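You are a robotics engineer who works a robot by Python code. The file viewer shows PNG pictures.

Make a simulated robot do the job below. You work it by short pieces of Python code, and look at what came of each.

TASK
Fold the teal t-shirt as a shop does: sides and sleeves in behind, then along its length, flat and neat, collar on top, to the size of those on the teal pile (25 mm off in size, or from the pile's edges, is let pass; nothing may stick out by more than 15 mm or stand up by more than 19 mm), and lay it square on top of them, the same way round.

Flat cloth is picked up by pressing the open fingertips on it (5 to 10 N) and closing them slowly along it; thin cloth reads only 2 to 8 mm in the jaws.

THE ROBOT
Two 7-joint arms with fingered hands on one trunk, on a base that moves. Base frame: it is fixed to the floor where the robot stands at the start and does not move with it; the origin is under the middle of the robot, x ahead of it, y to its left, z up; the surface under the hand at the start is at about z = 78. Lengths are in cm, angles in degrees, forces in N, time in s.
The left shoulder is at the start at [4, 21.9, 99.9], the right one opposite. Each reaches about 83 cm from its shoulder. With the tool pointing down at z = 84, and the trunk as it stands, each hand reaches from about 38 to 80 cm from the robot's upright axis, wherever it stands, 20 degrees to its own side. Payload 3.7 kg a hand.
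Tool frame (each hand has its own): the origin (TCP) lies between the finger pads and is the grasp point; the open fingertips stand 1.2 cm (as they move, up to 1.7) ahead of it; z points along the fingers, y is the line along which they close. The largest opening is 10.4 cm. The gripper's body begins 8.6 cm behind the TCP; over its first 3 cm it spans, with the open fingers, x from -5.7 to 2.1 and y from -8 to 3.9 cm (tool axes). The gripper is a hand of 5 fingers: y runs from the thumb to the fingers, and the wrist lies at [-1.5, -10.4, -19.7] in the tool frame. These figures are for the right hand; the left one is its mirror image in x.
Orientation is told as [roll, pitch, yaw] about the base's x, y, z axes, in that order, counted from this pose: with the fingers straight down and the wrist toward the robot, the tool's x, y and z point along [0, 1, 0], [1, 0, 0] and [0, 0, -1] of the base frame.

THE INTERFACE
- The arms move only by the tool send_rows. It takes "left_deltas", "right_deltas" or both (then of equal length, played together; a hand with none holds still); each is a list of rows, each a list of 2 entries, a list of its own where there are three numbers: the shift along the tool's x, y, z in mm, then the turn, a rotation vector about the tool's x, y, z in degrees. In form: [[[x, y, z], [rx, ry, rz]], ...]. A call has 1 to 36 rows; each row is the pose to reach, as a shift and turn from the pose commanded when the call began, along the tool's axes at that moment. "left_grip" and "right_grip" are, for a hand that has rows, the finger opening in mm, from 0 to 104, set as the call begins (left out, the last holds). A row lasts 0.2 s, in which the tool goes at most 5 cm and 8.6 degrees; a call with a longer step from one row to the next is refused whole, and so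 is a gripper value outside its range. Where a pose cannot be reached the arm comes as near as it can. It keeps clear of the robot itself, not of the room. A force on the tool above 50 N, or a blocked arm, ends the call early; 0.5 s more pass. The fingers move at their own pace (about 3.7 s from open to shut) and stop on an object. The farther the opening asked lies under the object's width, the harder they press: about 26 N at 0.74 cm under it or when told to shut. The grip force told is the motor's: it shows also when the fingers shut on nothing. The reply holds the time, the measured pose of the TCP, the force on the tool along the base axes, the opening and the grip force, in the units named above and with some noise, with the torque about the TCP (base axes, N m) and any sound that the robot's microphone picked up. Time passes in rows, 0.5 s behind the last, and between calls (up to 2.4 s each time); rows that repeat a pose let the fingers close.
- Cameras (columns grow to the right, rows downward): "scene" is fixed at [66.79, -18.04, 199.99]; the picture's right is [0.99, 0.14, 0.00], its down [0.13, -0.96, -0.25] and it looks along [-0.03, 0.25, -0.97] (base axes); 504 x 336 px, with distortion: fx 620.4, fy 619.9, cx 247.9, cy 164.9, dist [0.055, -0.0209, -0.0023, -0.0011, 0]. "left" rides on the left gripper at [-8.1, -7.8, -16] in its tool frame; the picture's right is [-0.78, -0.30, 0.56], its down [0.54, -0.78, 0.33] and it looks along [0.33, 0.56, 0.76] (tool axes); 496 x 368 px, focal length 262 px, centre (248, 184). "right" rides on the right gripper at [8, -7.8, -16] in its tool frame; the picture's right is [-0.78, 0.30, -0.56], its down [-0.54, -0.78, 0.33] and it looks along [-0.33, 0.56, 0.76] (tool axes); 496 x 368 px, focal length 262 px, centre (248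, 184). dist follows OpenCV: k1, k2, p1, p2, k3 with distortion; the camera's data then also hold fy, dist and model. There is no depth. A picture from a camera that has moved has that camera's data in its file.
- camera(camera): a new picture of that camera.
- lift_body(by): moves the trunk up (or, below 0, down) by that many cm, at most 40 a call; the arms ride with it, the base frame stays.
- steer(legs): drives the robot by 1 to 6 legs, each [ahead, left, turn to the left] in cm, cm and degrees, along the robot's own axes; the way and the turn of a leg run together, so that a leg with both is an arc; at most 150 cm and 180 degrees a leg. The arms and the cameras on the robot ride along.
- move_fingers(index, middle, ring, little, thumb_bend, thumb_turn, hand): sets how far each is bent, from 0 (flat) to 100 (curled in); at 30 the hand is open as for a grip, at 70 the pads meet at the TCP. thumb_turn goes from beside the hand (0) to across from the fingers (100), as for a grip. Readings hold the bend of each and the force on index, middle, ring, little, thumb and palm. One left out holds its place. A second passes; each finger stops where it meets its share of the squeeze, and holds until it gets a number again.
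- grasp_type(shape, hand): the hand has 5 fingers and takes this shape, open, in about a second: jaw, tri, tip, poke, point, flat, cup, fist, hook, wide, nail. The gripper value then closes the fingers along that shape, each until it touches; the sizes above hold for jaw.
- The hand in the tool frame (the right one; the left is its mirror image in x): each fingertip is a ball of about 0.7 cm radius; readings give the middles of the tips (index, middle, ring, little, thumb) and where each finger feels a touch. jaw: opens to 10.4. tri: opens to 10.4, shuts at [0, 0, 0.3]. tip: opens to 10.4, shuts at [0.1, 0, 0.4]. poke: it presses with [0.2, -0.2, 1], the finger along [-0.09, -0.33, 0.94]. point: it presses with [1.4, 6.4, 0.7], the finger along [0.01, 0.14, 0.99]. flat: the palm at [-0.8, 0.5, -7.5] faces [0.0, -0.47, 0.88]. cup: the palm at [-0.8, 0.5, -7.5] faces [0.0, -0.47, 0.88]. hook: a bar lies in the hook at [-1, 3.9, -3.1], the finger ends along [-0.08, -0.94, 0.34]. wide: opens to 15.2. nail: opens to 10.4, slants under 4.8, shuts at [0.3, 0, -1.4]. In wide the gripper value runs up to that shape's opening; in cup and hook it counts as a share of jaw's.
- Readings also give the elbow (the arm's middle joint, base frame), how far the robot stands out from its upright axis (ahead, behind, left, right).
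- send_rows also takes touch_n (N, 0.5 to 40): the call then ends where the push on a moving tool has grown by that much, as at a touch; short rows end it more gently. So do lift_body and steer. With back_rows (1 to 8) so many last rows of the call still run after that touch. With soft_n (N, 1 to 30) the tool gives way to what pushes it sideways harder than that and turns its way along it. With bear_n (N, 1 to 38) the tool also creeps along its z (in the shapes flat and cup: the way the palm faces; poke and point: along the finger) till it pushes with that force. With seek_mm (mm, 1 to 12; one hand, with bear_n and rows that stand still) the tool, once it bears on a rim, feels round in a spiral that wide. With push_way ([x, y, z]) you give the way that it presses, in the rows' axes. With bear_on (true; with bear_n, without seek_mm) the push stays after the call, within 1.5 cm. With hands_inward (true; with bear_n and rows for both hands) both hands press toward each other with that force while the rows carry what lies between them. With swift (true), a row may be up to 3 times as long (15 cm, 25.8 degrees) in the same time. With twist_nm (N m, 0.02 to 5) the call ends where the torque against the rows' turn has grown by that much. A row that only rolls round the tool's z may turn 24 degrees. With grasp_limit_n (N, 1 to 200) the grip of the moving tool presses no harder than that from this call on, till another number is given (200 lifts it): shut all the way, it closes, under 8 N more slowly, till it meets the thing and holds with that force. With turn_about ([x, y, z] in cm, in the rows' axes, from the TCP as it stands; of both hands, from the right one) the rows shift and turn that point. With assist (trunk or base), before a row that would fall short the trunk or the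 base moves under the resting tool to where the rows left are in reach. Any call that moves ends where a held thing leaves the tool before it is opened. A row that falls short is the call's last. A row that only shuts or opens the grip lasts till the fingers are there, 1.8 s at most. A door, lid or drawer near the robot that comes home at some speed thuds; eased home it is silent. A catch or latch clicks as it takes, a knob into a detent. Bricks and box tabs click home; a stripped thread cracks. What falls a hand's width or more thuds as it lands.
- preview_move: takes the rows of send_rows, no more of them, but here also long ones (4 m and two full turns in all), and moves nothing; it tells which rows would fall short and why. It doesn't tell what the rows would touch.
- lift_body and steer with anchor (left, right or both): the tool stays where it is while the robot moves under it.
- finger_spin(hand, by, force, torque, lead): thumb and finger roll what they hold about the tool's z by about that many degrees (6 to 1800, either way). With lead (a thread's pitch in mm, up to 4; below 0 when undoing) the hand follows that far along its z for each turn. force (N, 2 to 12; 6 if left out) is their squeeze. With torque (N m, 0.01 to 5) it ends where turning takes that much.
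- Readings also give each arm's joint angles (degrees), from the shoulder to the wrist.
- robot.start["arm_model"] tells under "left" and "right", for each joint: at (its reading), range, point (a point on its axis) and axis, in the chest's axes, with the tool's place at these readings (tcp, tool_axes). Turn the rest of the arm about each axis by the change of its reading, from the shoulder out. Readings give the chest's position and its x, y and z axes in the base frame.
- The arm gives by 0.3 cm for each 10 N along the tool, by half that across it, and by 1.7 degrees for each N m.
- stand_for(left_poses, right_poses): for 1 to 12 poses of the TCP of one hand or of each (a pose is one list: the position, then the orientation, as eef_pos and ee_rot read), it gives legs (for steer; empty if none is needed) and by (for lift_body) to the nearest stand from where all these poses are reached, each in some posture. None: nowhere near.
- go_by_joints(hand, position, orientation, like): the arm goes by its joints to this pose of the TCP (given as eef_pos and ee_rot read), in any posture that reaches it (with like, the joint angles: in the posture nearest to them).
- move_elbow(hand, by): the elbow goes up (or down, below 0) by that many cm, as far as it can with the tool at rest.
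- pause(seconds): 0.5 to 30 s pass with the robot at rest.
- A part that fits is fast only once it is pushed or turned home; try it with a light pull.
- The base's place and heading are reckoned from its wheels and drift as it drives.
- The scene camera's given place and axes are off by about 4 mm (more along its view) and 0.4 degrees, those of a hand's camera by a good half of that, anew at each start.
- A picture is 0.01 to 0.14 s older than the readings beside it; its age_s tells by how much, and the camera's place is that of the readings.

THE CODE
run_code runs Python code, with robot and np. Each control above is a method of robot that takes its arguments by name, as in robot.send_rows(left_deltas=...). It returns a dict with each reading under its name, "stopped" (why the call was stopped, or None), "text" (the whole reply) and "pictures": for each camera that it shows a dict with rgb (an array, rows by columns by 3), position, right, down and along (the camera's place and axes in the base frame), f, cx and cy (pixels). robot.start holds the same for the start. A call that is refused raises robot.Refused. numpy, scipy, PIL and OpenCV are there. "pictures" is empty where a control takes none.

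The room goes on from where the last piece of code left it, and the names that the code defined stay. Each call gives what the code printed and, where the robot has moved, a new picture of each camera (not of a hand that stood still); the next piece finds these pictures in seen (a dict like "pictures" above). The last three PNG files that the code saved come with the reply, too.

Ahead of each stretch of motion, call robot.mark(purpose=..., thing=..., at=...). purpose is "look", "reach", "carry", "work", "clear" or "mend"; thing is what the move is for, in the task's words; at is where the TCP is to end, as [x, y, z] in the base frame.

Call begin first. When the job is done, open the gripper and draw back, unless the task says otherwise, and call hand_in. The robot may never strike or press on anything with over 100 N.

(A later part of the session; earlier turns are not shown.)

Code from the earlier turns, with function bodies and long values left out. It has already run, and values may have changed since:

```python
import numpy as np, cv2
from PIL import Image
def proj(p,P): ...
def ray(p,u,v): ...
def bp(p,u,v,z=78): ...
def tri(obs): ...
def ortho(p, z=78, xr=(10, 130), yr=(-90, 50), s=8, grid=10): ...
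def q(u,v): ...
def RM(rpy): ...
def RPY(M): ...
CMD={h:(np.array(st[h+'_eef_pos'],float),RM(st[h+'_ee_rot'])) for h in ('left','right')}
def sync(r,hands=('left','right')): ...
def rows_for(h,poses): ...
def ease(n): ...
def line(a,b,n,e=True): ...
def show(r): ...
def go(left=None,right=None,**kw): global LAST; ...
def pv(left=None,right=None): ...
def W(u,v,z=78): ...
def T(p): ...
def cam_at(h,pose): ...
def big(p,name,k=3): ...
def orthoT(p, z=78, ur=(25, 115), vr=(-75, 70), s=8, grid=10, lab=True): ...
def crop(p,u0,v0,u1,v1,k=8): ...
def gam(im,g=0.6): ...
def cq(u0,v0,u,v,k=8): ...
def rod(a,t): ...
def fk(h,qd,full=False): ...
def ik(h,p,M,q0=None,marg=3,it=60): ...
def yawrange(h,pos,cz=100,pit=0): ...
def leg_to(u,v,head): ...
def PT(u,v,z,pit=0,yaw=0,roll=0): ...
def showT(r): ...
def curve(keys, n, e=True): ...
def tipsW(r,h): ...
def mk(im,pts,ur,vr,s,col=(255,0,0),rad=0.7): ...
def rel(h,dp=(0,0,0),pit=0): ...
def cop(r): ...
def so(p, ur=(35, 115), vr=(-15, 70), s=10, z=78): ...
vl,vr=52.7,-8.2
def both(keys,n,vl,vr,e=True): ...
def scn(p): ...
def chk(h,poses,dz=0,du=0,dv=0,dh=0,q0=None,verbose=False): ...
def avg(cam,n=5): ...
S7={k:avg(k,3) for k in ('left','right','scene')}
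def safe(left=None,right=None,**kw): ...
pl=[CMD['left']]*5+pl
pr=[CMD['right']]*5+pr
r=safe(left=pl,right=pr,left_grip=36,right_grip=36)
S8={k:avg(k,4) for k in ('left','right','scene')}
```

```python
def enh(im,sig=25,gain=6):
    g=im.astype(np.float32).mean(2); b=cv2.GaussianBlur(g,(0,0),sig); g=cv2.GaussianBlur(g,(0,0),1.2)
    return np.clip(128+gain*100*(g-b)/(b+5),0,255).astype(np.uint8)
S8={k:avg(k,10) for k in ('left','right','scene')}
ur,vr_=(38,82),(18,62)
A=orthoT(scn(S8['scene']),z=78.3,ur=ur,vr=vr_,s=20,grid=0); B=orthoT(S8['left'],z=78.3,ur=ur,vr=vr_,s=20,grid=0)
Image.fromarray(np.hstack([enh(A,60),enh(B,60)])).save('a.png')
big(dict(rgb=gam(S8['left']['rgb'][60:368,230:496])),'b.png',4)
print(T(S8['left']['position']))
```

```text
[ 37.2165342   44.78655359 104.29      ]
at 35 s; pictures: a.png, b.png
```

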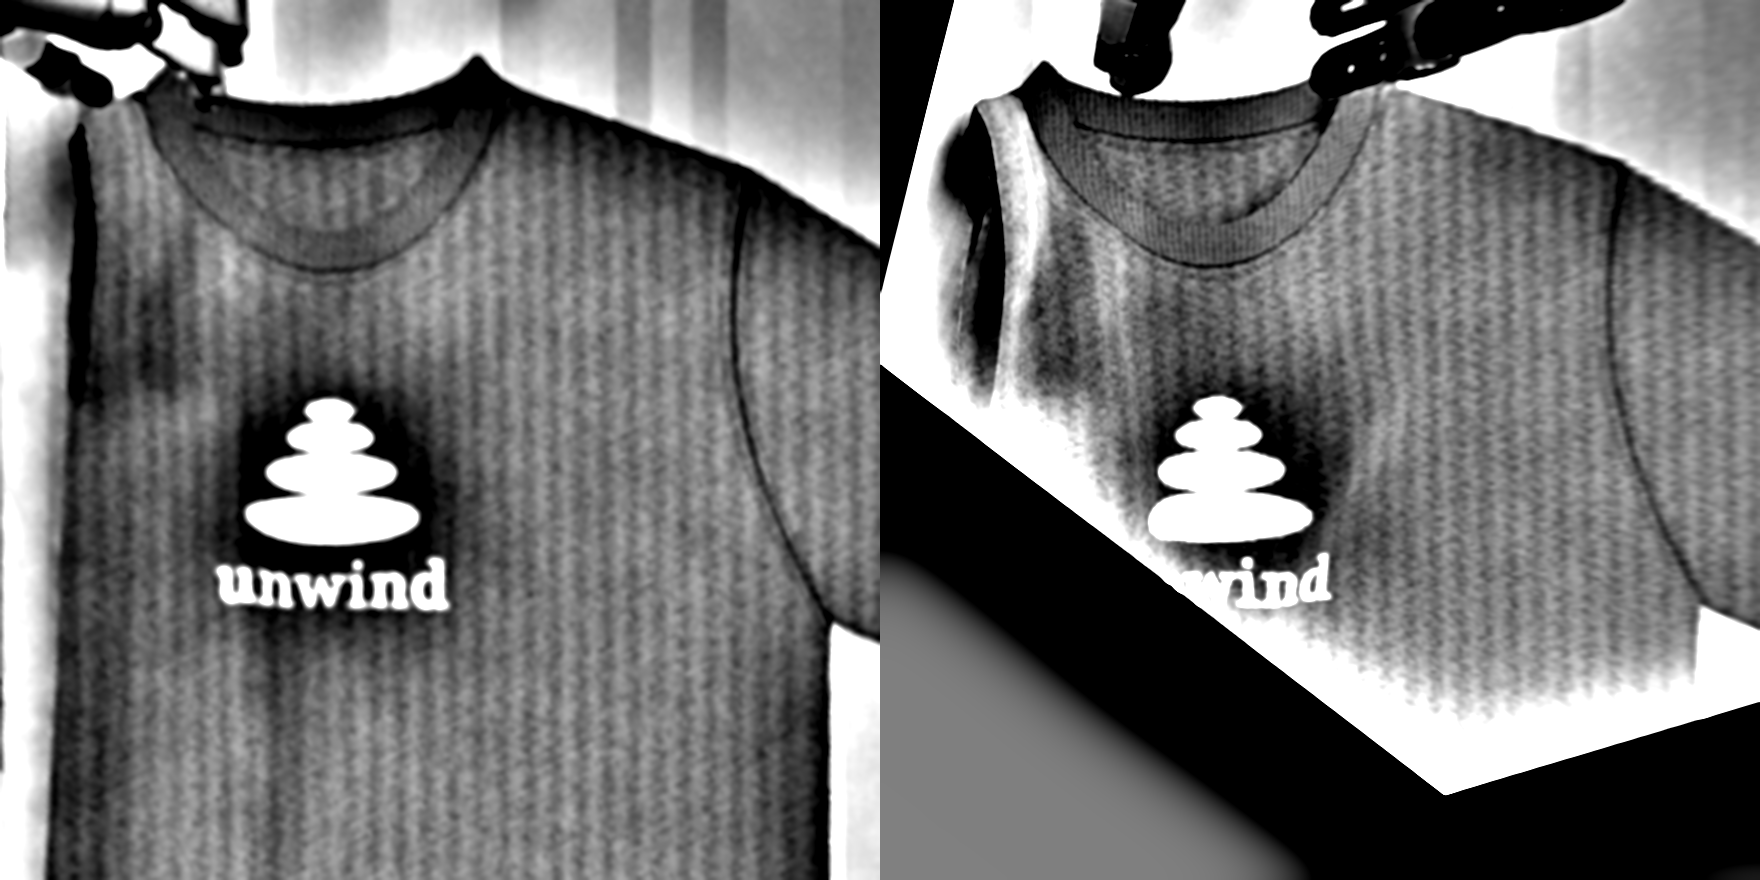

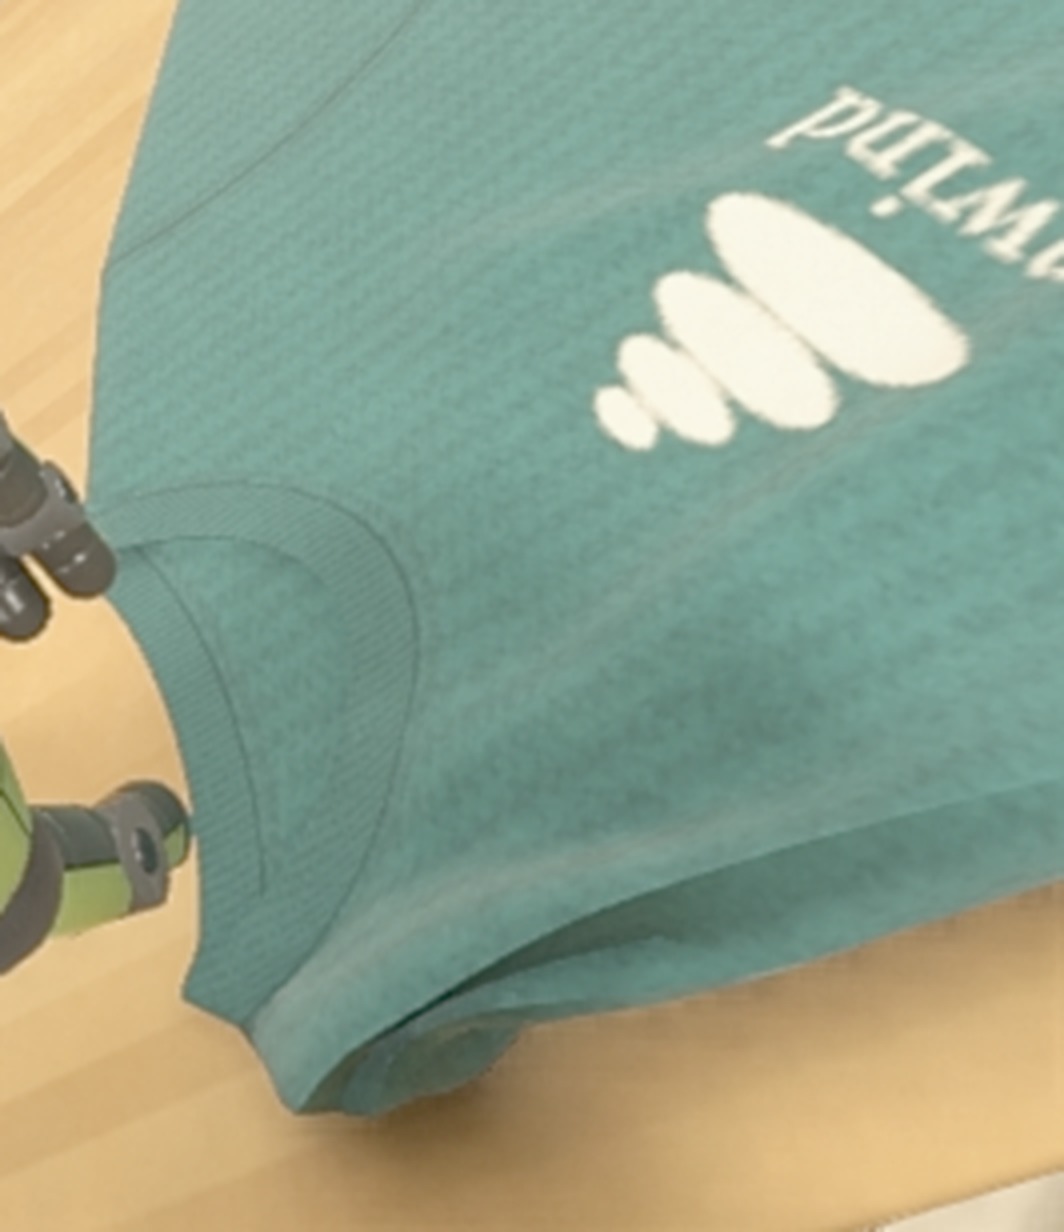

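```python
Image.fromarray(np.hstack([gam(crop(S8['scene'],205,30,285,130,10)),gam(crop(S8['scene'],60,236,140,336,10))])).save('a.png')
sp=scn(S8['scene'])
print(tri([(sp,237.5,51.5),(S8['left'],230+300/4,60+1108/4)]))
for n,a,b in (('logo top',(260.5,129.5),(230+605/4,60+425/4)),('collar far',(330,76),None)):
    if b: X,e=tri([(sp,*a),(S8['left'],*b)]); print(n,T(X),e)
for z in (78,79,80,81,82):
    print(z,T(bp(S8['left'],230+300/4,60+1108/4,z)).round(1),T(bp(S8['left'],230+185/4,60+995/4,z)).round(1),T(bp(S8['right'],60+640/6,220+800/6,z)).round(1))
```

```text
(array([58.03040403, 38.39587757, 80.11406099]), [array([ 0.8, -2.5]), array([ 5.6, -2.3])])
logo top [54.33308341 42.01254878 78.95445748] [array([ 0.7, -0.6]), array([ 2.1, -0.2])]
78 [42.8 56.7 78. ] [46.2 59.  78. ] [ 40.9 -10.2  78. ]
79 [42.6 56.3 79. ] [45.9 58.5 79. ] [40.7 -9.9 79. ]
80 [42.4 55.8 80. ] [45.6 57.9 80. ] [40.6 -9.5 80. ]
81 [42.2 55.4 81. ] [45.2 57.4 81. ] [40.4 -9.1 81. ]
82 [42.  54.9 82. ] [44.9 56.8 82. ] [40.3 -8.7 82. ]
at 35 s; pictures: a.png
```

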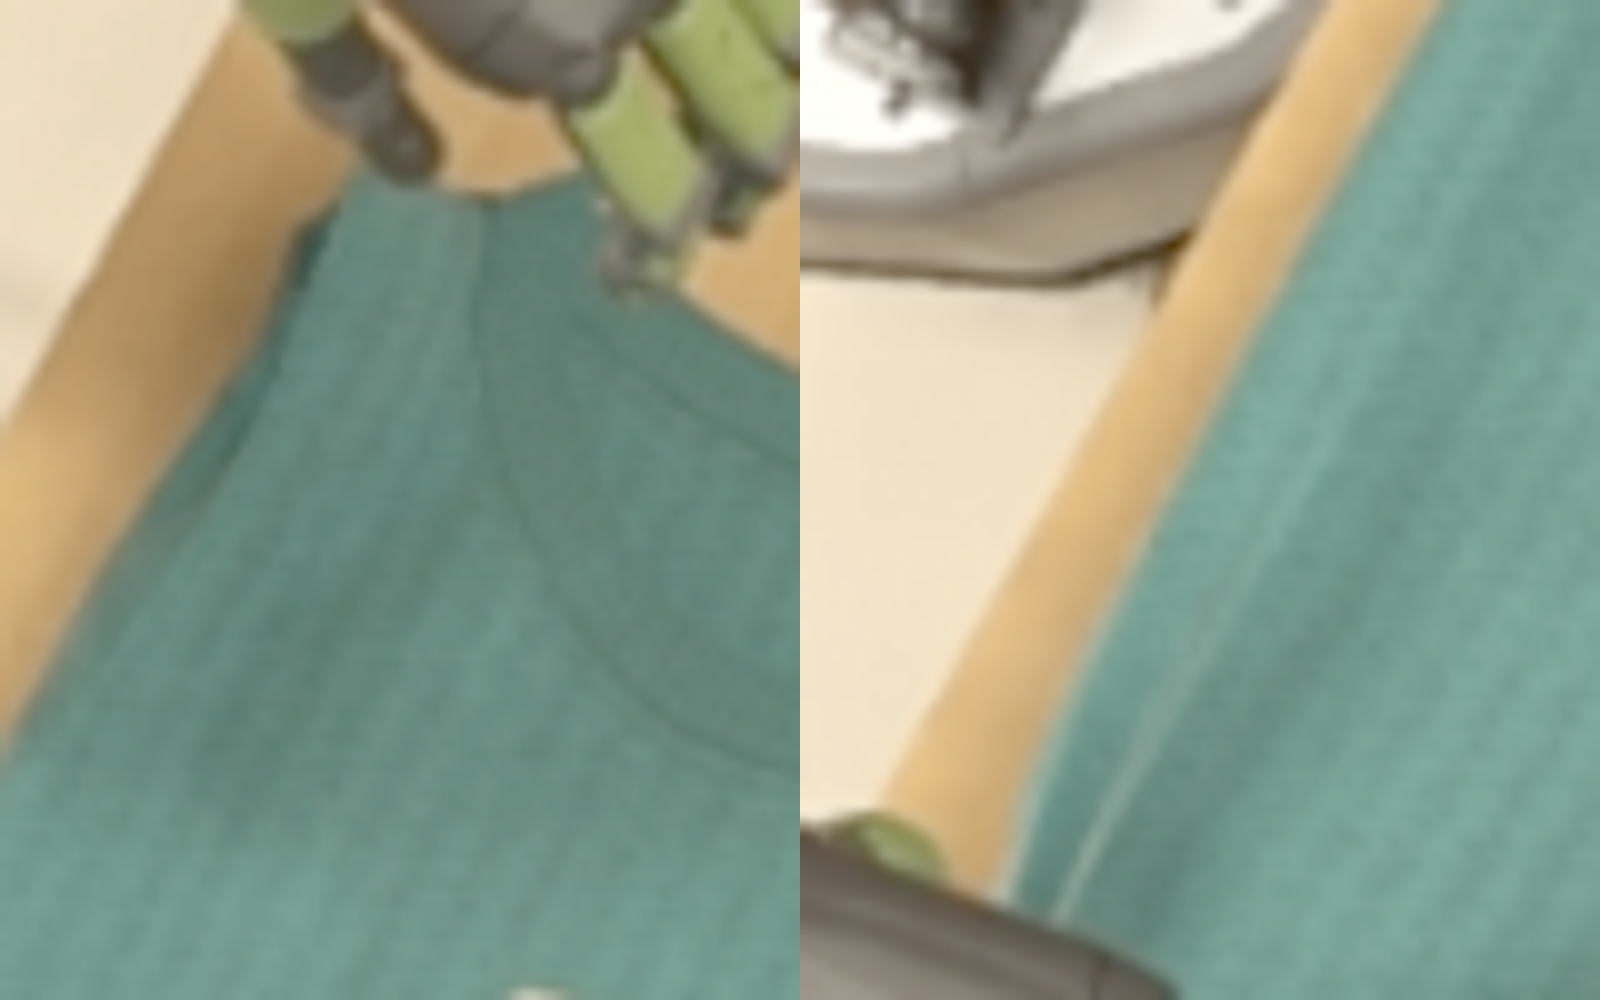

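```python
vl,vr=53.3,-8.2
robot.mark(purpose='reach',thing='teal t-shirt, far side',at=W(68.3,vl,79.1).round(1).tolist())
r=robot.steer(legs=[[5,0,0]]); LAST=r; sync(r)
pl=curve([CMD['left'],PT(62,vl,86.5,-3),PT(68.3,vl,82,0.8)],7); pr=curve([CMD['right'],PT(62,vr,86.5,-3),PT(68.3,vr,82,0.6)],7)
r=safe(left=pl,right=pr,left_grip=28,right_grip=28); showT(r); print(r['left_fingertips'],r['right_fingertips'])
S9={k:avg(k,4) for k in ('left','right','scene')}
A=mk(orthoT(S9['left'],z=78.1,ur=(50,90),vr=(30,65),s=18,grid=5),tipsW(r,'left'),(50,90),(30,65),18)
B=mk(orthoT(S9['right'],z=78.1,ur=(50,90),vr=(-20,15),s=18,grid=5),tipsW(r,'right'),(50,90),(-20,15),18)
Image.fromarray(np.hstack([A,B])).save('a.png')
```

```text
t 38.8 stopped None
left [68.27 53.32 81.95] [0.1 0.9 0. ] F [0.1 0.1 0.1] gap 2.78 gf 0.1 ff [0.0, 0.1, 0.1, 0.0, 0.1, 0.0] q [74.1, 50.5, -61.5, 84.3, 60.0, -73.2, 30.4] elb [32. 67. 95.]
right [68.35 -8.18 82.02] [0.  0.6 0. ] F [-0.1  0.2  0.5] gap 2.94 gf 0.0 ff [0.0, 0.1, 0.0, 0.0, 0.0, 0.1] q [105.6, 50.2, -110.2, 84.2, -102.0, 53.1, -139.9] elb [ 32. -23. 105.]
base [ 7.2 21.9] -0.4 chest [ 7.3 22.1 99.9] out [67.0, 42.0, 53.0, 52.0]
[[-0.64, 2.08, 0.48], [1.07, 2.12, 0.35], [2.73, 2.23, 0.1], [4.3, 2.39, -1.16], [0.06, -2.14, 0.29]] [[0.59, 2.09, 0.39], [-1.12, 2.1, 0.35], [-2.68, 2.16, -0.01], [-4.3, 2.26, -1.24], [0.0, -2.17, 0.31]]
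at 39 s; pictures: scene, right, left, a.png
```

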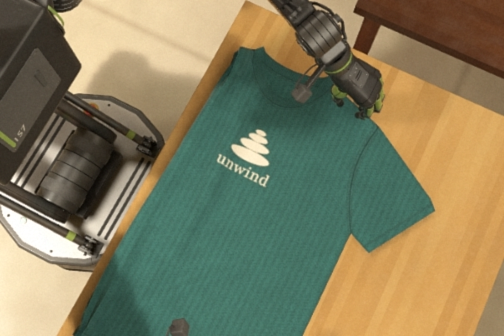

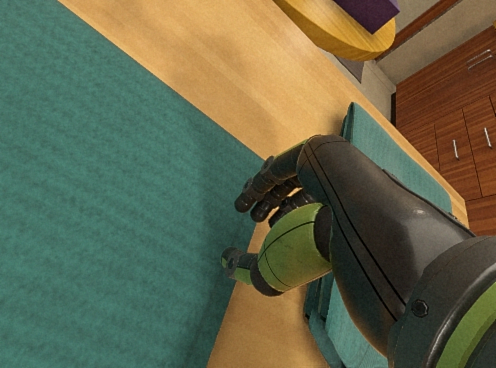

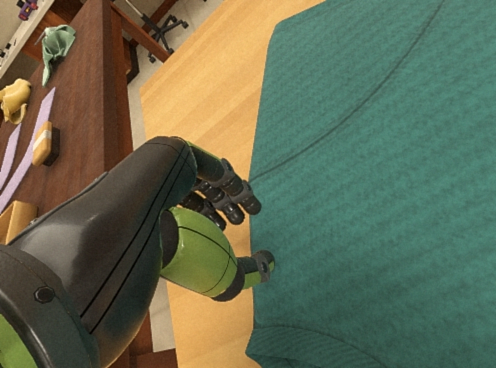

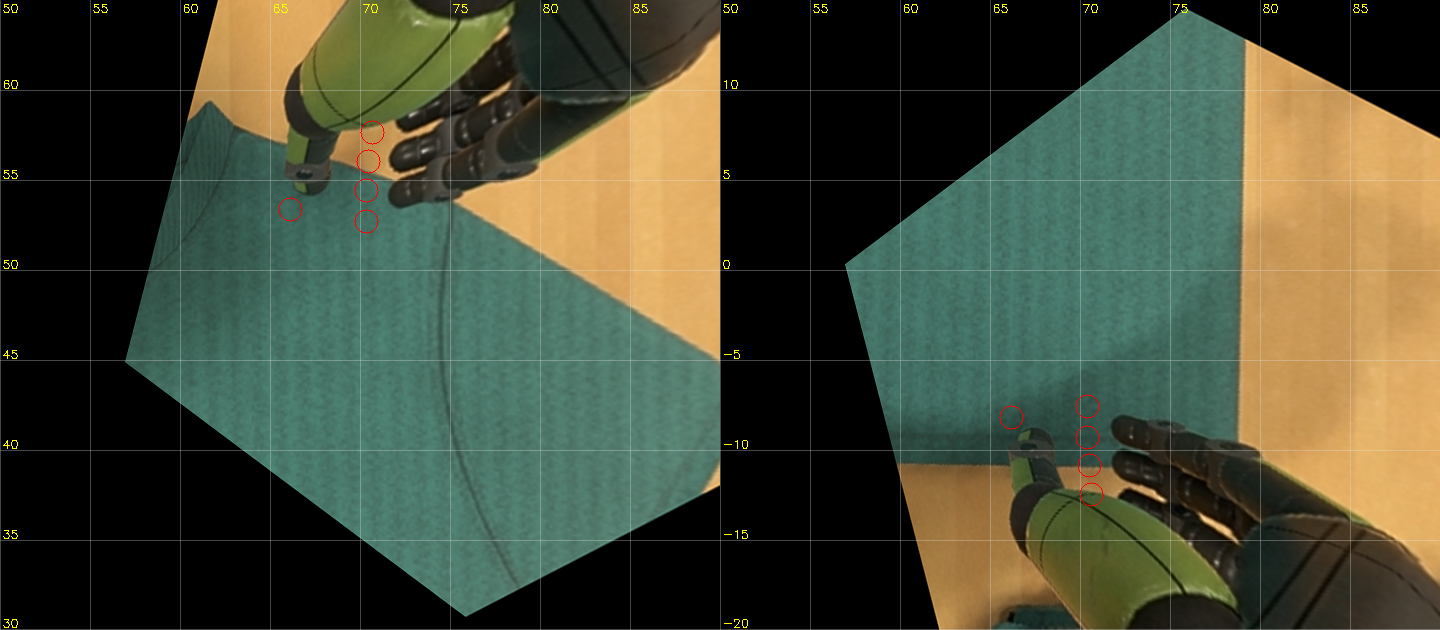

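```python
tl=PT(68.0,53.1,79.7,1.0); tr=PT(68.0,-8.1,79.8,0.6)
r=go(left=line(CMD['left'],tl,3),right=line(CMD['right'],tr,3))
r=go(left=[CMD['left']]*6,right=[CMD['right']]*6,bear_n=7); showT(r); cop(r)
ok=all(abs(100*T(r[h+'_ft_torque'])[1]/T(r[h+'_wrist_force'])[2])<2.0 and r[h+'_wrist_force'][2]>4.5 for h in ('left','right'))
print(ok)
if ok:
    r=go(left=[CMD['left']]*7,right=[CMD['right']]*7,bear_n=7,left_grip=0,right_grip=0); showT(r); cop(r); print(r['left_fingertips'],r['right_fingertips'])
```

```text
t 42.3 stopped None
left [67.95 53.08 79.02] [0.1 0.4 0.1] F [0.6 0.7 7.9] gap 2.64 gf 0.0 ff [0.1, 0.0, 0.0, 0.1, 0.0, 0.0] q [71.1, 51.4, -63.4, 85.6, 58.2, -69.0, 32.6] elb [32. 68. 94.]
right [68.   -8.12 79.21] [ 0.   0.2 -0.1] F [-0.7 -1.2  8. ] gap 2.58 gf 0.1 ff [0.0, 0.0, 0.1, 0.0, 0.0, 0.0] q [102.5, 50.6, -110.9, 85.2, -105.5, 50.0, -137.0] elb [ 32. -23. 104.]
base [ 7.2 21.9] -0.4 chest [ 7.2 22.1 99.9] out [67.0, 42.0, 53.0, 52.0]
left cop u,v -1.1 -0.4 Fz 7.9
right cop u,v 0.2 -0.1 Fz 8.0
True
t 45.3 stopped None
left [67.92 53.04 79.05] [0.  0.7 0.1] F [-1.3 -0.2  6.7] gap 0.0 gf 26.5 ff [0.0, 0.0, 0.0, 0.1, 0.0, 0.0] q [71.3, 51.2, -63.4, 85.4, 58.4, -69.4, 32.4] elb [32. 68. 94.]
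right [68.03 -8.06 79.22] [0.1 0.3 0. ] F [-1.1 -0.1  7.5] gap 0.0 gf 26.2 ff [0.0, 0.1, 0.0, 0.0, 0.1, 0.0] q [102.5, 50.5, -110.8, 85.1, -105.3, 50.1, -137.2] elb [ 32. -23. 104.]
base [ 7.2 21.9] -0.4 chest [ 7.2 22.2 99.9] out [66.0, 42.0, 53.0, 52.0]
left cop u,v -2.1 -0.4 Fz 6.7
right cop u,v -0.5 -0.2 Fz 7.5
[[-0.64, 0.46, 0.5], [1.21, 0.21, 0.3], [2.71, -0.03, -0.07], [4.25, 0.25, -1.17], [0.04, -0.75, 0.38]] [[0.63, 0.53, 0.51], [-1.01, 0.44, 0.44], [-2.83, -0.02, 0.08], [-4.3, 0.15, -1.2], [0.06, -0.7, 0.39]]
at 45 s; pictures: scene, right, left
```

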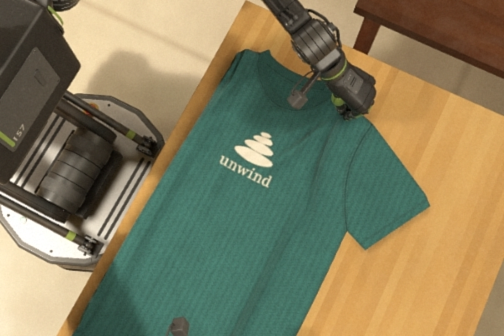

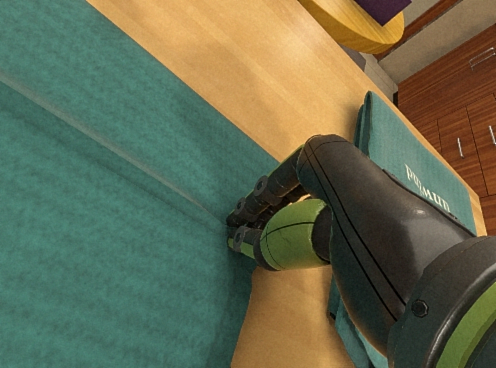

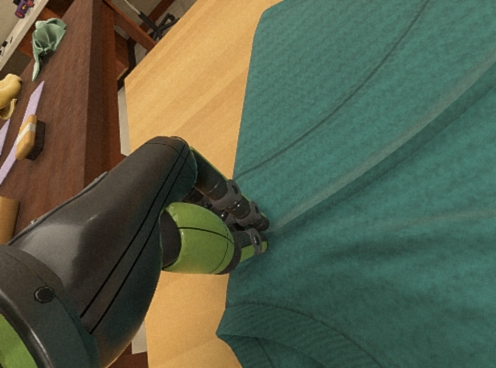

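```python
showT(LAST)
vl,vr=53.2,-8.2
up=[(67.6,83,0),(65.5,89,0),(61,97,0),(53,104,0),(42.5,108,0)]
down=[(42.5,105,3),(46,101.5,8),(55.5,91.5,18),(61,87.5,22),(67.3,81.3,25)]
for h,v in (('left',vl),('right',vr)):
    es=chk(h,curve([CMD[h]]+[PT(k[0],v,k[1],k[2]) for k in up+down],36)); print(h,[float(e) for e in es[0]],es[1:])
pl,pr=both(up+down,36,vl,vr); pv(left=pl,right=pr)
```

```text
t 45.3 stopped None
left [67.92 53.04 79.05] [0.  0.7 0.1] F [-1.3 -0.2  6.7] gap 0.0 gf 26.5 ff [0.0, 0.0, 0.0, 0.1, 0.0, 0.0] q [71.3, 51.2, -63.4, 85.4, 58.4, -69.4, 32.4] elb [32. 68. 94.]
right [68.03 -8.06 79.22] [0.1 0.3 0. ] F [-1.1 -0.1  7.5] gap 0.0 gf 26.2 ff [0.0, 0.1, 0.0, 0.0, 0.1, 0.0] q [102.5, 50.5, -110.8, 85.1, -105.3, 50.1, -137.2] elb [ 32. -23. 104.]
base [ 7.2 21.9] -0.4 chest [ 7.2 22.2 99.9] out [66.0, 42.0, 53.0, 52.0]
left [0.0, 0.0, 0.0, 0.0, 0.0, 0.0, 0.0, 0.0, 0.0, 0.0, 0.0, 0.0, 0.0, 0.0, 0.0, 0.0, 0.0, 0.0, 0.0, 0.0, 0.0, 0.0, 0.0, 0.0, 0.0, 0.0, 0.0, 0.0, 0.0, 0.0, 0.0, 0.0, 0.0, 0.0, 0.0, 0.0] (array([ 86.,  36., -73.,  54.,  75., -89.,  16.]), array([38., 61., 99.]), array([ 66.,  55., 104.]))
right [0.0, 0.0, 0.0, 0.0, 0.0, 0.0, 0.0, 0.0, 0.0, 0.0, 0.0, 0.0, 0.0, 0.0, 0.0, 0.0, 0.0, 0.0, 0.0, 0.0, 0.0, 0.0, 0.0, 0.0, 0.0, 0.0, 0.0, 0.0, 0.0, 0.0, 0.0, 0.0, 0.0, 0.0, 0.0, 0.0] (array([ 102.,   34., -108.,   53.,  -79.,   75., -163.]), array([ 38., -16., 105.]), array([ 66., -10., 104.]))
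every row is in reach
left fingertips at the last pose, as now bent (base frame): [[81.0, 27.8, 80.2], [81.4, 29.6, 80.5], [81.9, 31.0, 80.8], [83.0, 32.3, 81.9], [80.2, 28.7, 80.8]]
right fingertips at the last pose, as now bent (base frame): [[61.3, -29.2, 80.1], [60.8, -30.7, 80.3], [60.0, -32.3, 80.7], [60.2, -34.0, 81.8], [60.1, -29.4, 80.7]]
at 45 s; pictures: scene
```

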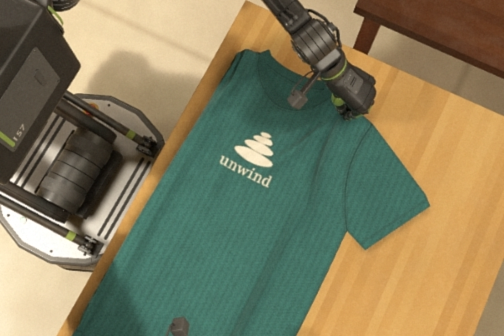

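```python
robot.mark(purpose='work',thing='teal t-shirt, far side and sleeve',at=W(67.3,vl,81.3).round(1).tolist())
pl,pr=both([(67.7,82,0),(66.8,85.5,0)],5,vl,vr)
r=safe(left=pl,right=pr); showT(r)
```

```text
t 46.8 stopped None
left [66.82 53.26 85.07] [-0.2  0.4  0.1] F [ 0.5 -0.2 -0.6] gap 0.0 gf 26.0 ff [0.1, 0.1, 0.0, 0.0, 0.0, 0.0] q [76.5, 52.6, -60.4, 88.4, 61.7, -76.9, 31.7] elb [32. 68. 96.]
right [66.73 -8.19 85.1 ] [-0.1  0.6  0. ] F [-0.4  0.7 -0.3] gap 0.0 gf 26.0 ff [0.0, 0.0, 0.0, 0.0, 0.0, 0.0] q [108.6, 52.8, -108.0, 88.2, -101.4, 57.8, -139.8] elb [ 31. -24. 106.]
base [ 7.2 21.9] -0.4 chest [ 7.3 22.2 99.9] out [64.0, 42.0, 54.0, 53.0]
at 47 s; pictures: scene, right, left
```

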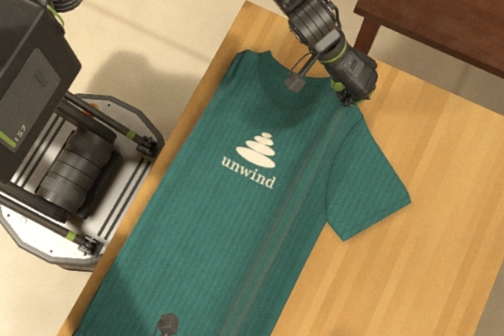

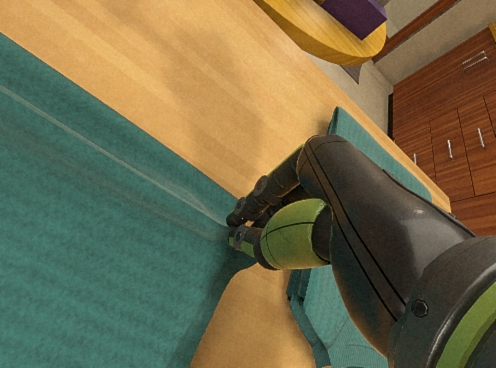

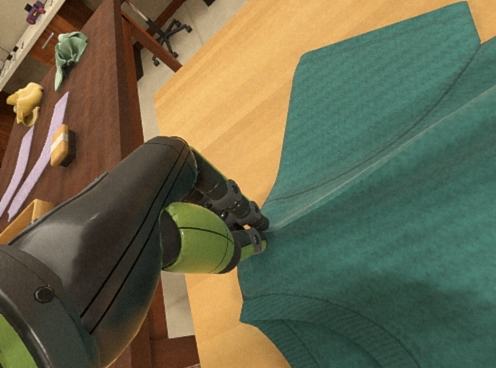

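```python
pl,pr=both([(64,90,0),(59.5,97,0),(52,104,0),(42.8,108,0)],15,vl,vr)
r=safe(left=pl,right=pr); showT(r)
S10={k:avg(k,4) for k in ('left','right','scene')}
Image.fromarray(gam(crop(S10['scene'],40,0,380,336,4))).save('a.png')
```

```text
t 51.4 stopped None
left [ 42.93  53.31 107.7 ] [-0.2  0.3 -0.1] F [ 0.3 -0.9 -0.6] gap 0.0 gf 25.9 ff [0.1, 0.0, 0.1, 0.0, 0.1, 0.0] q [118.6, 69.2, -61.4, 114.3, 96.2, -110.3, 45.7] elb [ 22.  73. 107.]
right [ 42.91  -8.18 107.61] [ 0.   0.3 -0.1] F [-0.2  1.  -0.3] gap 0.0 gf 25.8 ff [0.0, 0.0, 0.1, 0.1, 0.0, 0.0] q [143.8, 69.7, -92.2, 114.7, -78.6, 100.0, -134.3] elb [ 18. -29. 110.]
base [ 7.2 21.9] -0.4 chest [ 7.2 22.2 99.8] out [40.0, 42.0, 58.0, 58.0]
at 53 s; pictures: scene, right, left, a.png
```

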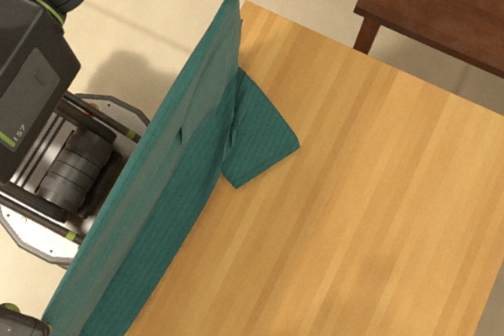

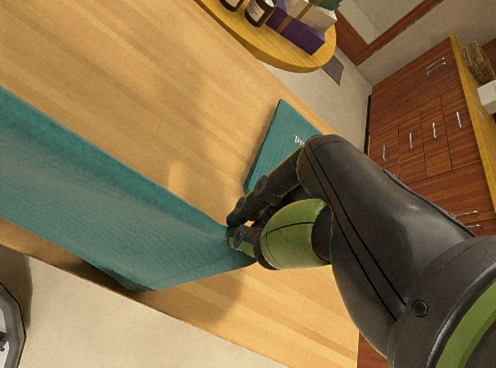

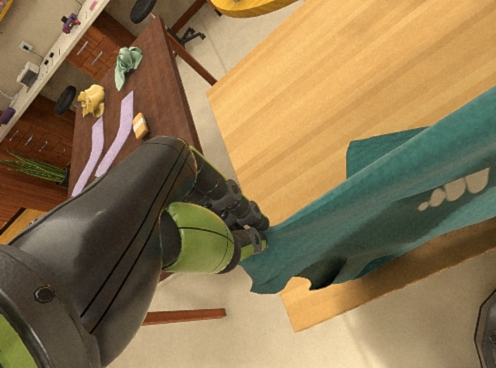

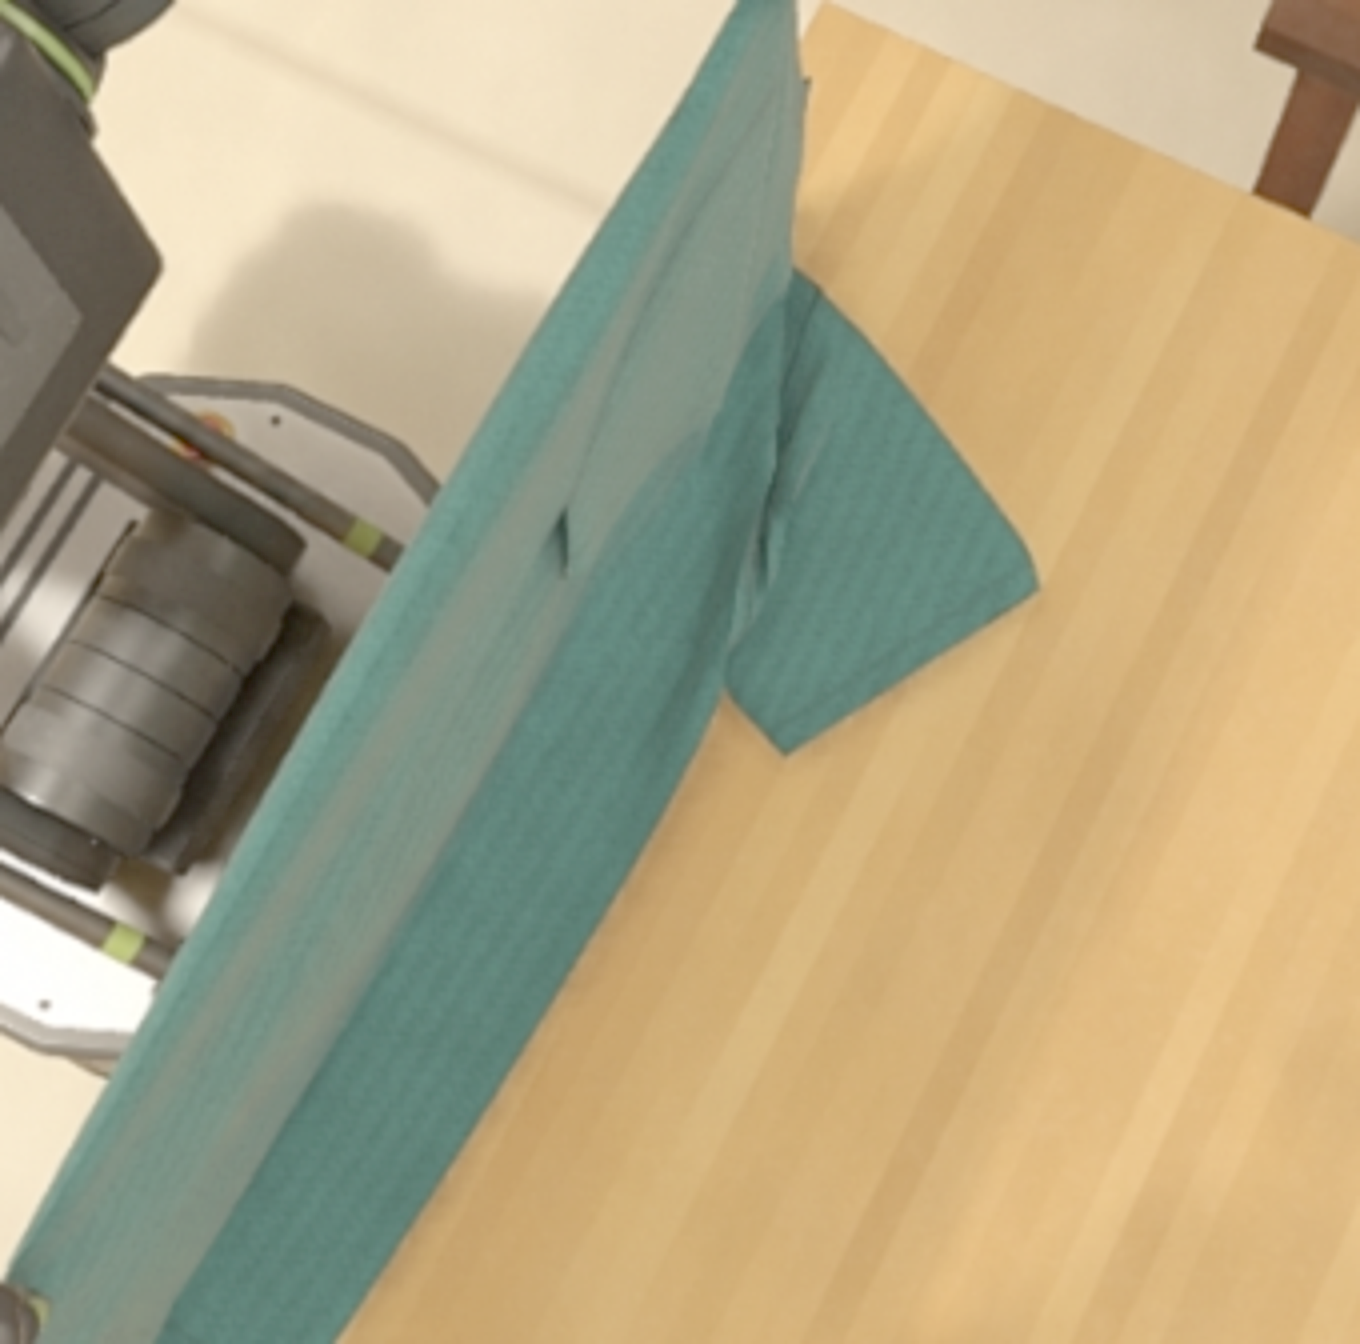

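```python
Image.fromarray(gam(so(S10['scene'],ur=(28,70),vr=(-12,62),s=16,z=78.2))).save('a.png')
Image.fromarray(np.hstack([gam(crop(S10['right'],0,60,280,340,3)),gam(crop(S10['left'],216,60,496,340,3))])).save('b.png')
sp=scn(S10['scene'])
for z in (80,82,84,86): print('sleeve tip',z,T(bp(sp,40+795/4,280/4,z)).round(1))
for z in (78,79,80): print('crease R',z,T(bp(S10['right'],135,290,z)).round(1),T(bp(S10['right'],80,262,z)).round(1),'L',T(bp(S10['left'],310,290,z)).round(1),T(bp(S10['left'],420,235,z)).round(1))
```

```text
sleeve tip 80 [44.6 51.1 80. ]
sleeve tip 82 [45.  50.3 82. ]
sleeve tip 84 [45.4 49.6 84. ]
sleeve tip 86 [45.8 48.8 86. ]
crease R 78 [39.5 -8.7 78. ] [40.   0.2 78. ] L [42.6 61.5 78. ] [43.1 42.4 78. ]
crease R 79 [39.4 -8.5 79. ] [39.9  0.2 79. ] L [42.5 61.1 79. ] [42.9 42.5 79. ]
crease R 80 [39.3 -8.3 80. ] [39.7  0.2 80. ] L [42.3 60.7 80. ] [42.7 42.5 80. ]
at 53 s; pictures: a.png, b.png
```

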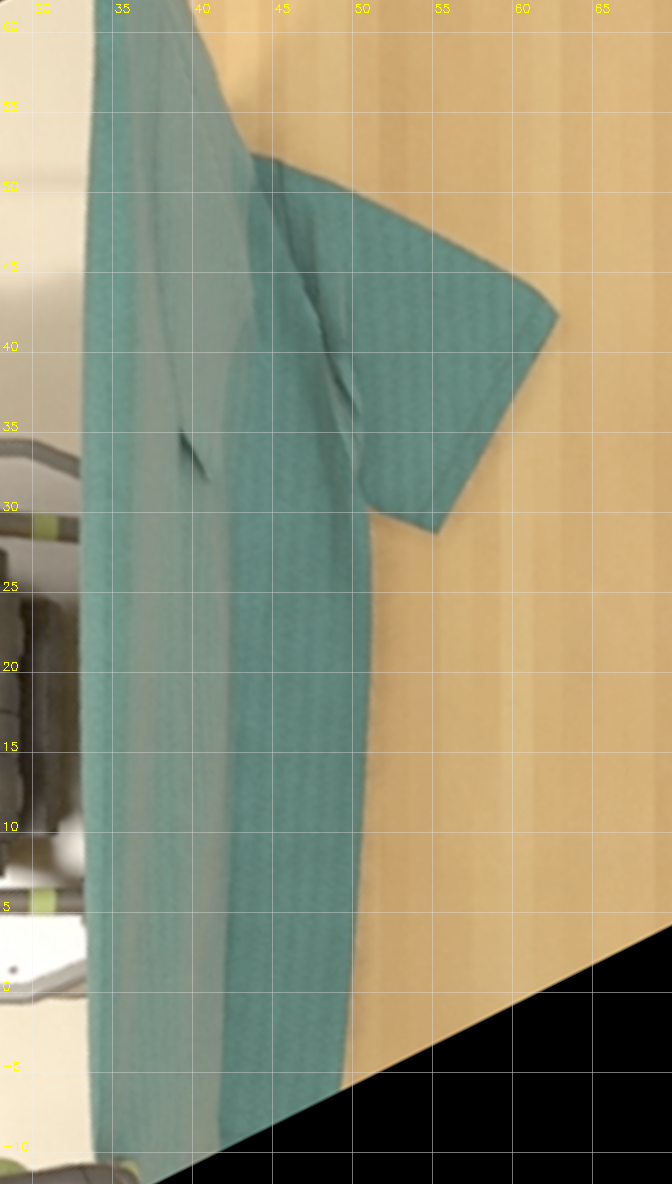

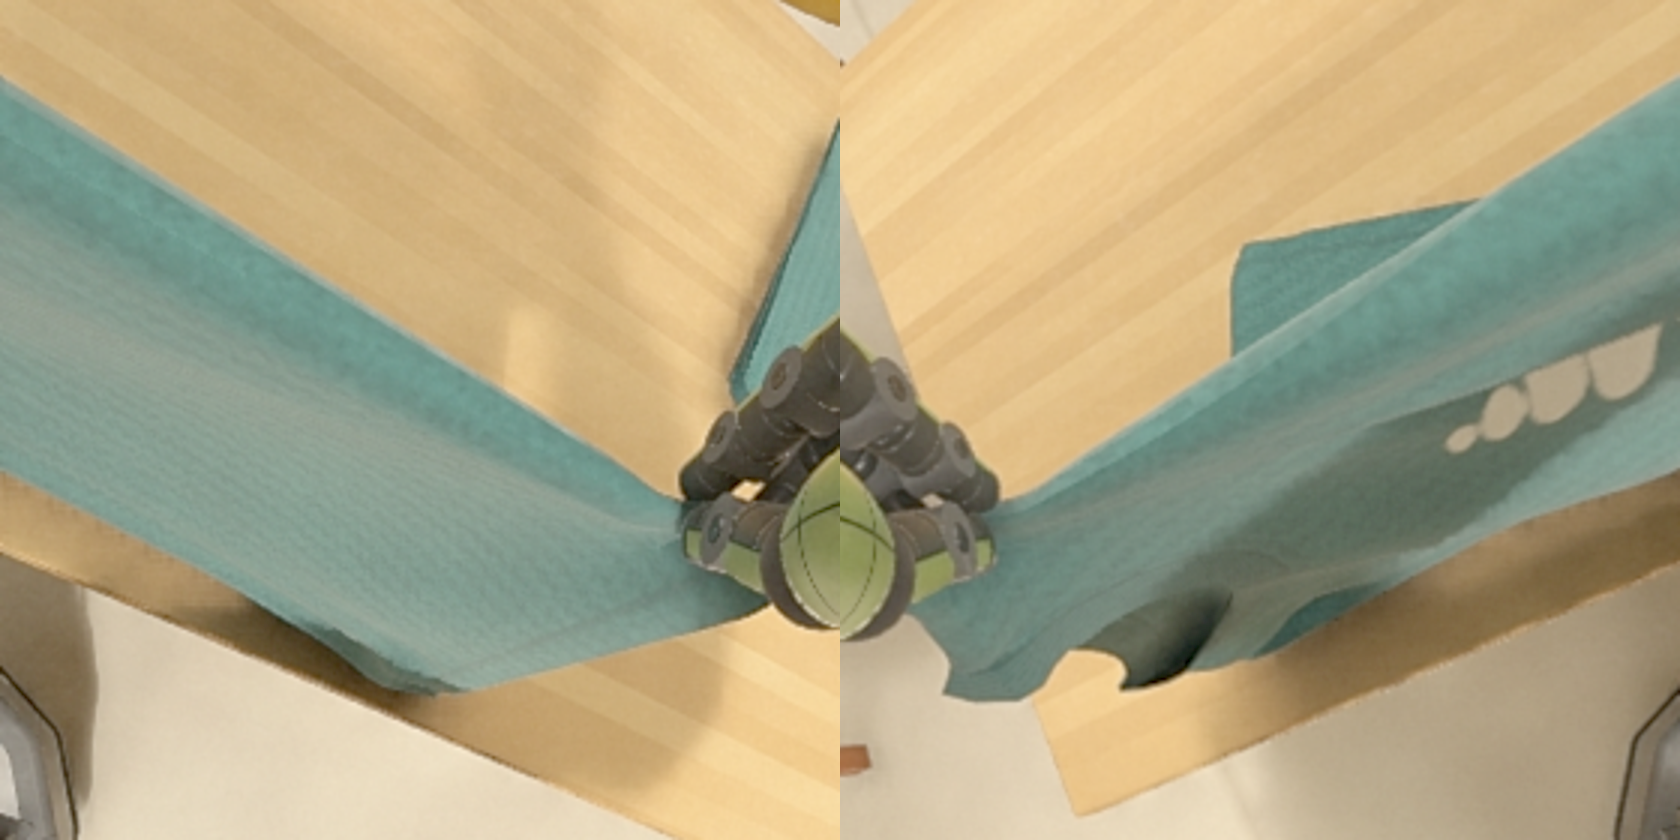

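```python
pl,pr=both([(42.9,104,3),(47.7,101,10),(56,91.2,21),(61.2,88,24),(67.6,81.6,25)],26,vl,vr)
r=safe(left=pl,right=pr); showT(r)
S11={k:avg(k,4) for k in ('left','right','scene')}
Image.fromarray(gam(so(S11['scene'],ur=(32,85),vr=(-15,66),s=13,z=78.5))).save('a.png')
```

```text
t 58.9 stopped None
left [67.68 53.26 81.12] [ 0.3 25.2  0. ] F [-0.4 -0.8 -0.1] gap 0.0 gf 25.8 ff [0.0, 0.0, 0.1, 0.0, 0.0, 0.0] q [88.9, 36.7, -78.9, 54.0, 79.4, -86.5, 16.8] elb [ 38.  61. 100.]
right [67.56 -8.23 81.09] [-0.2 25.1 -0.2] F [-0.5  0.5  0.2] gap 0.0 gf 26.2 ff [0.0, 0.0, 0.0, 0.0, 0.0, 0.1] q [100.8, 35.0, -106.1, 54.2, -80.9, 75.8, -162.0] elb [ 38. -17. 105.]
base [ 7.2 21.9] -0.4 chest [  7.4  22.2 100. ] out [68.0, 42.0, 46.0, 45.0]
at 59 s; pictures: scene, right, left, a.png
```

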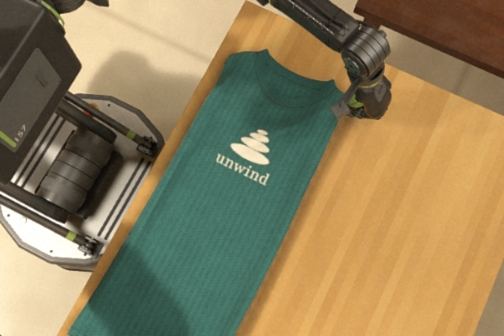

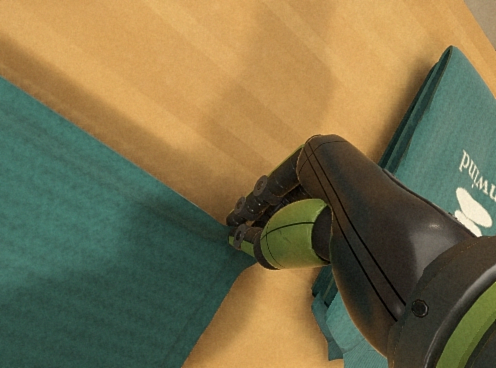

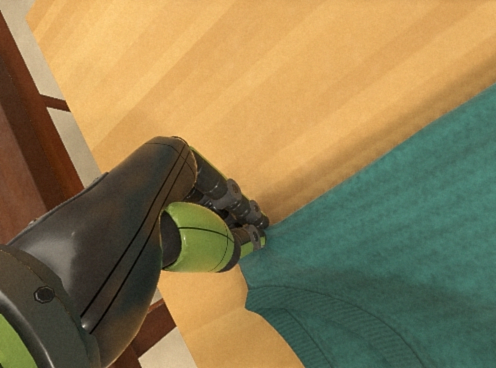

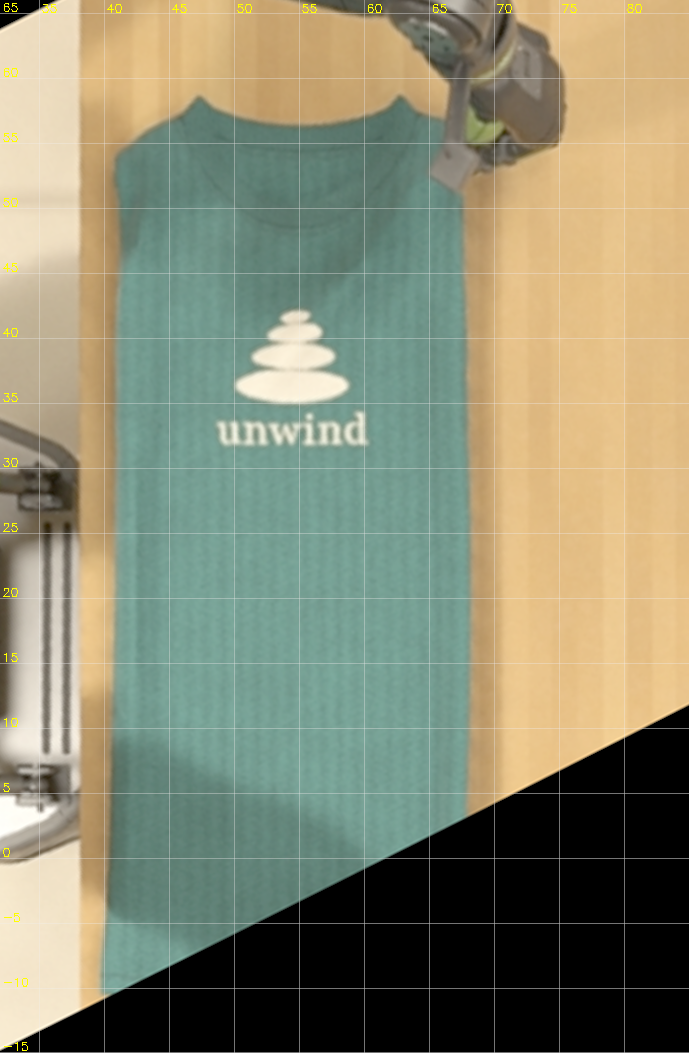

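```python
pl,pr=both([(69.3,83.5,22),(69.5,87,14),(68,92,4)],7,vl,vr)
pl=[CMD['left']]*4+pl; pr=[CMD['right']]*4+pr
robot.mark(purpose='clear',thing='teal t-shirt',at=pl[-1][0].round(1).tolist())
r=safe(left=pl,right=pr,left_grip=28,right_grip=28); showT(r)
S12={k:avg(k,6) for k in ('left','right','scene')}
ur,vr_=(35,80),(-15,66)
Image.fromarray(np.hstack([gam(so(S12['scene'],ur=ur,vr=vr_,s=13,z=78.5)),gam(orthoT(S12['left'],ur=ur,vr=vr_,s=13,z=78.5,grid=5)),gam(orthoT(S12['right'],ur=ur,vr=vr_,s=13,z=78.5,grid=5))])).save('a.png')
```

```text
t 62.5 stopped None
left [68.1  53.32 91.58] [ 0.   4.2 -0.2] F [ 0.6  0.2 -0.1] gap 2.78 gf 0.0 ff [0.0, 0.1, 0.0, 0.0, 0.0, 0.0] q [96.1, 48.6, -76.1, 76.7, 74.3, -79.7, 27.5] elb [ 34.  67. 103.]
right [67.99 -8.2  91.44] [ 0.   4.6 -0.1] F [-0.3  0.3 -0.5] gap 2.92 gf 0.1 ff [0.0, 0.1, 0.1, 0.0, 0.0, 0.1] q [114.5, 46.5, -107.0, 76.5, -90.1, 66.5, -149.4] elb [ 32. -22. 109.]
base [ 7.2 21.9] -0.4 chest [ 7.4 22.2 99.8] out [67.0, 42.0, 51.0, 51.0]
at 63 s; pictures: scene, right, left, a.png
```

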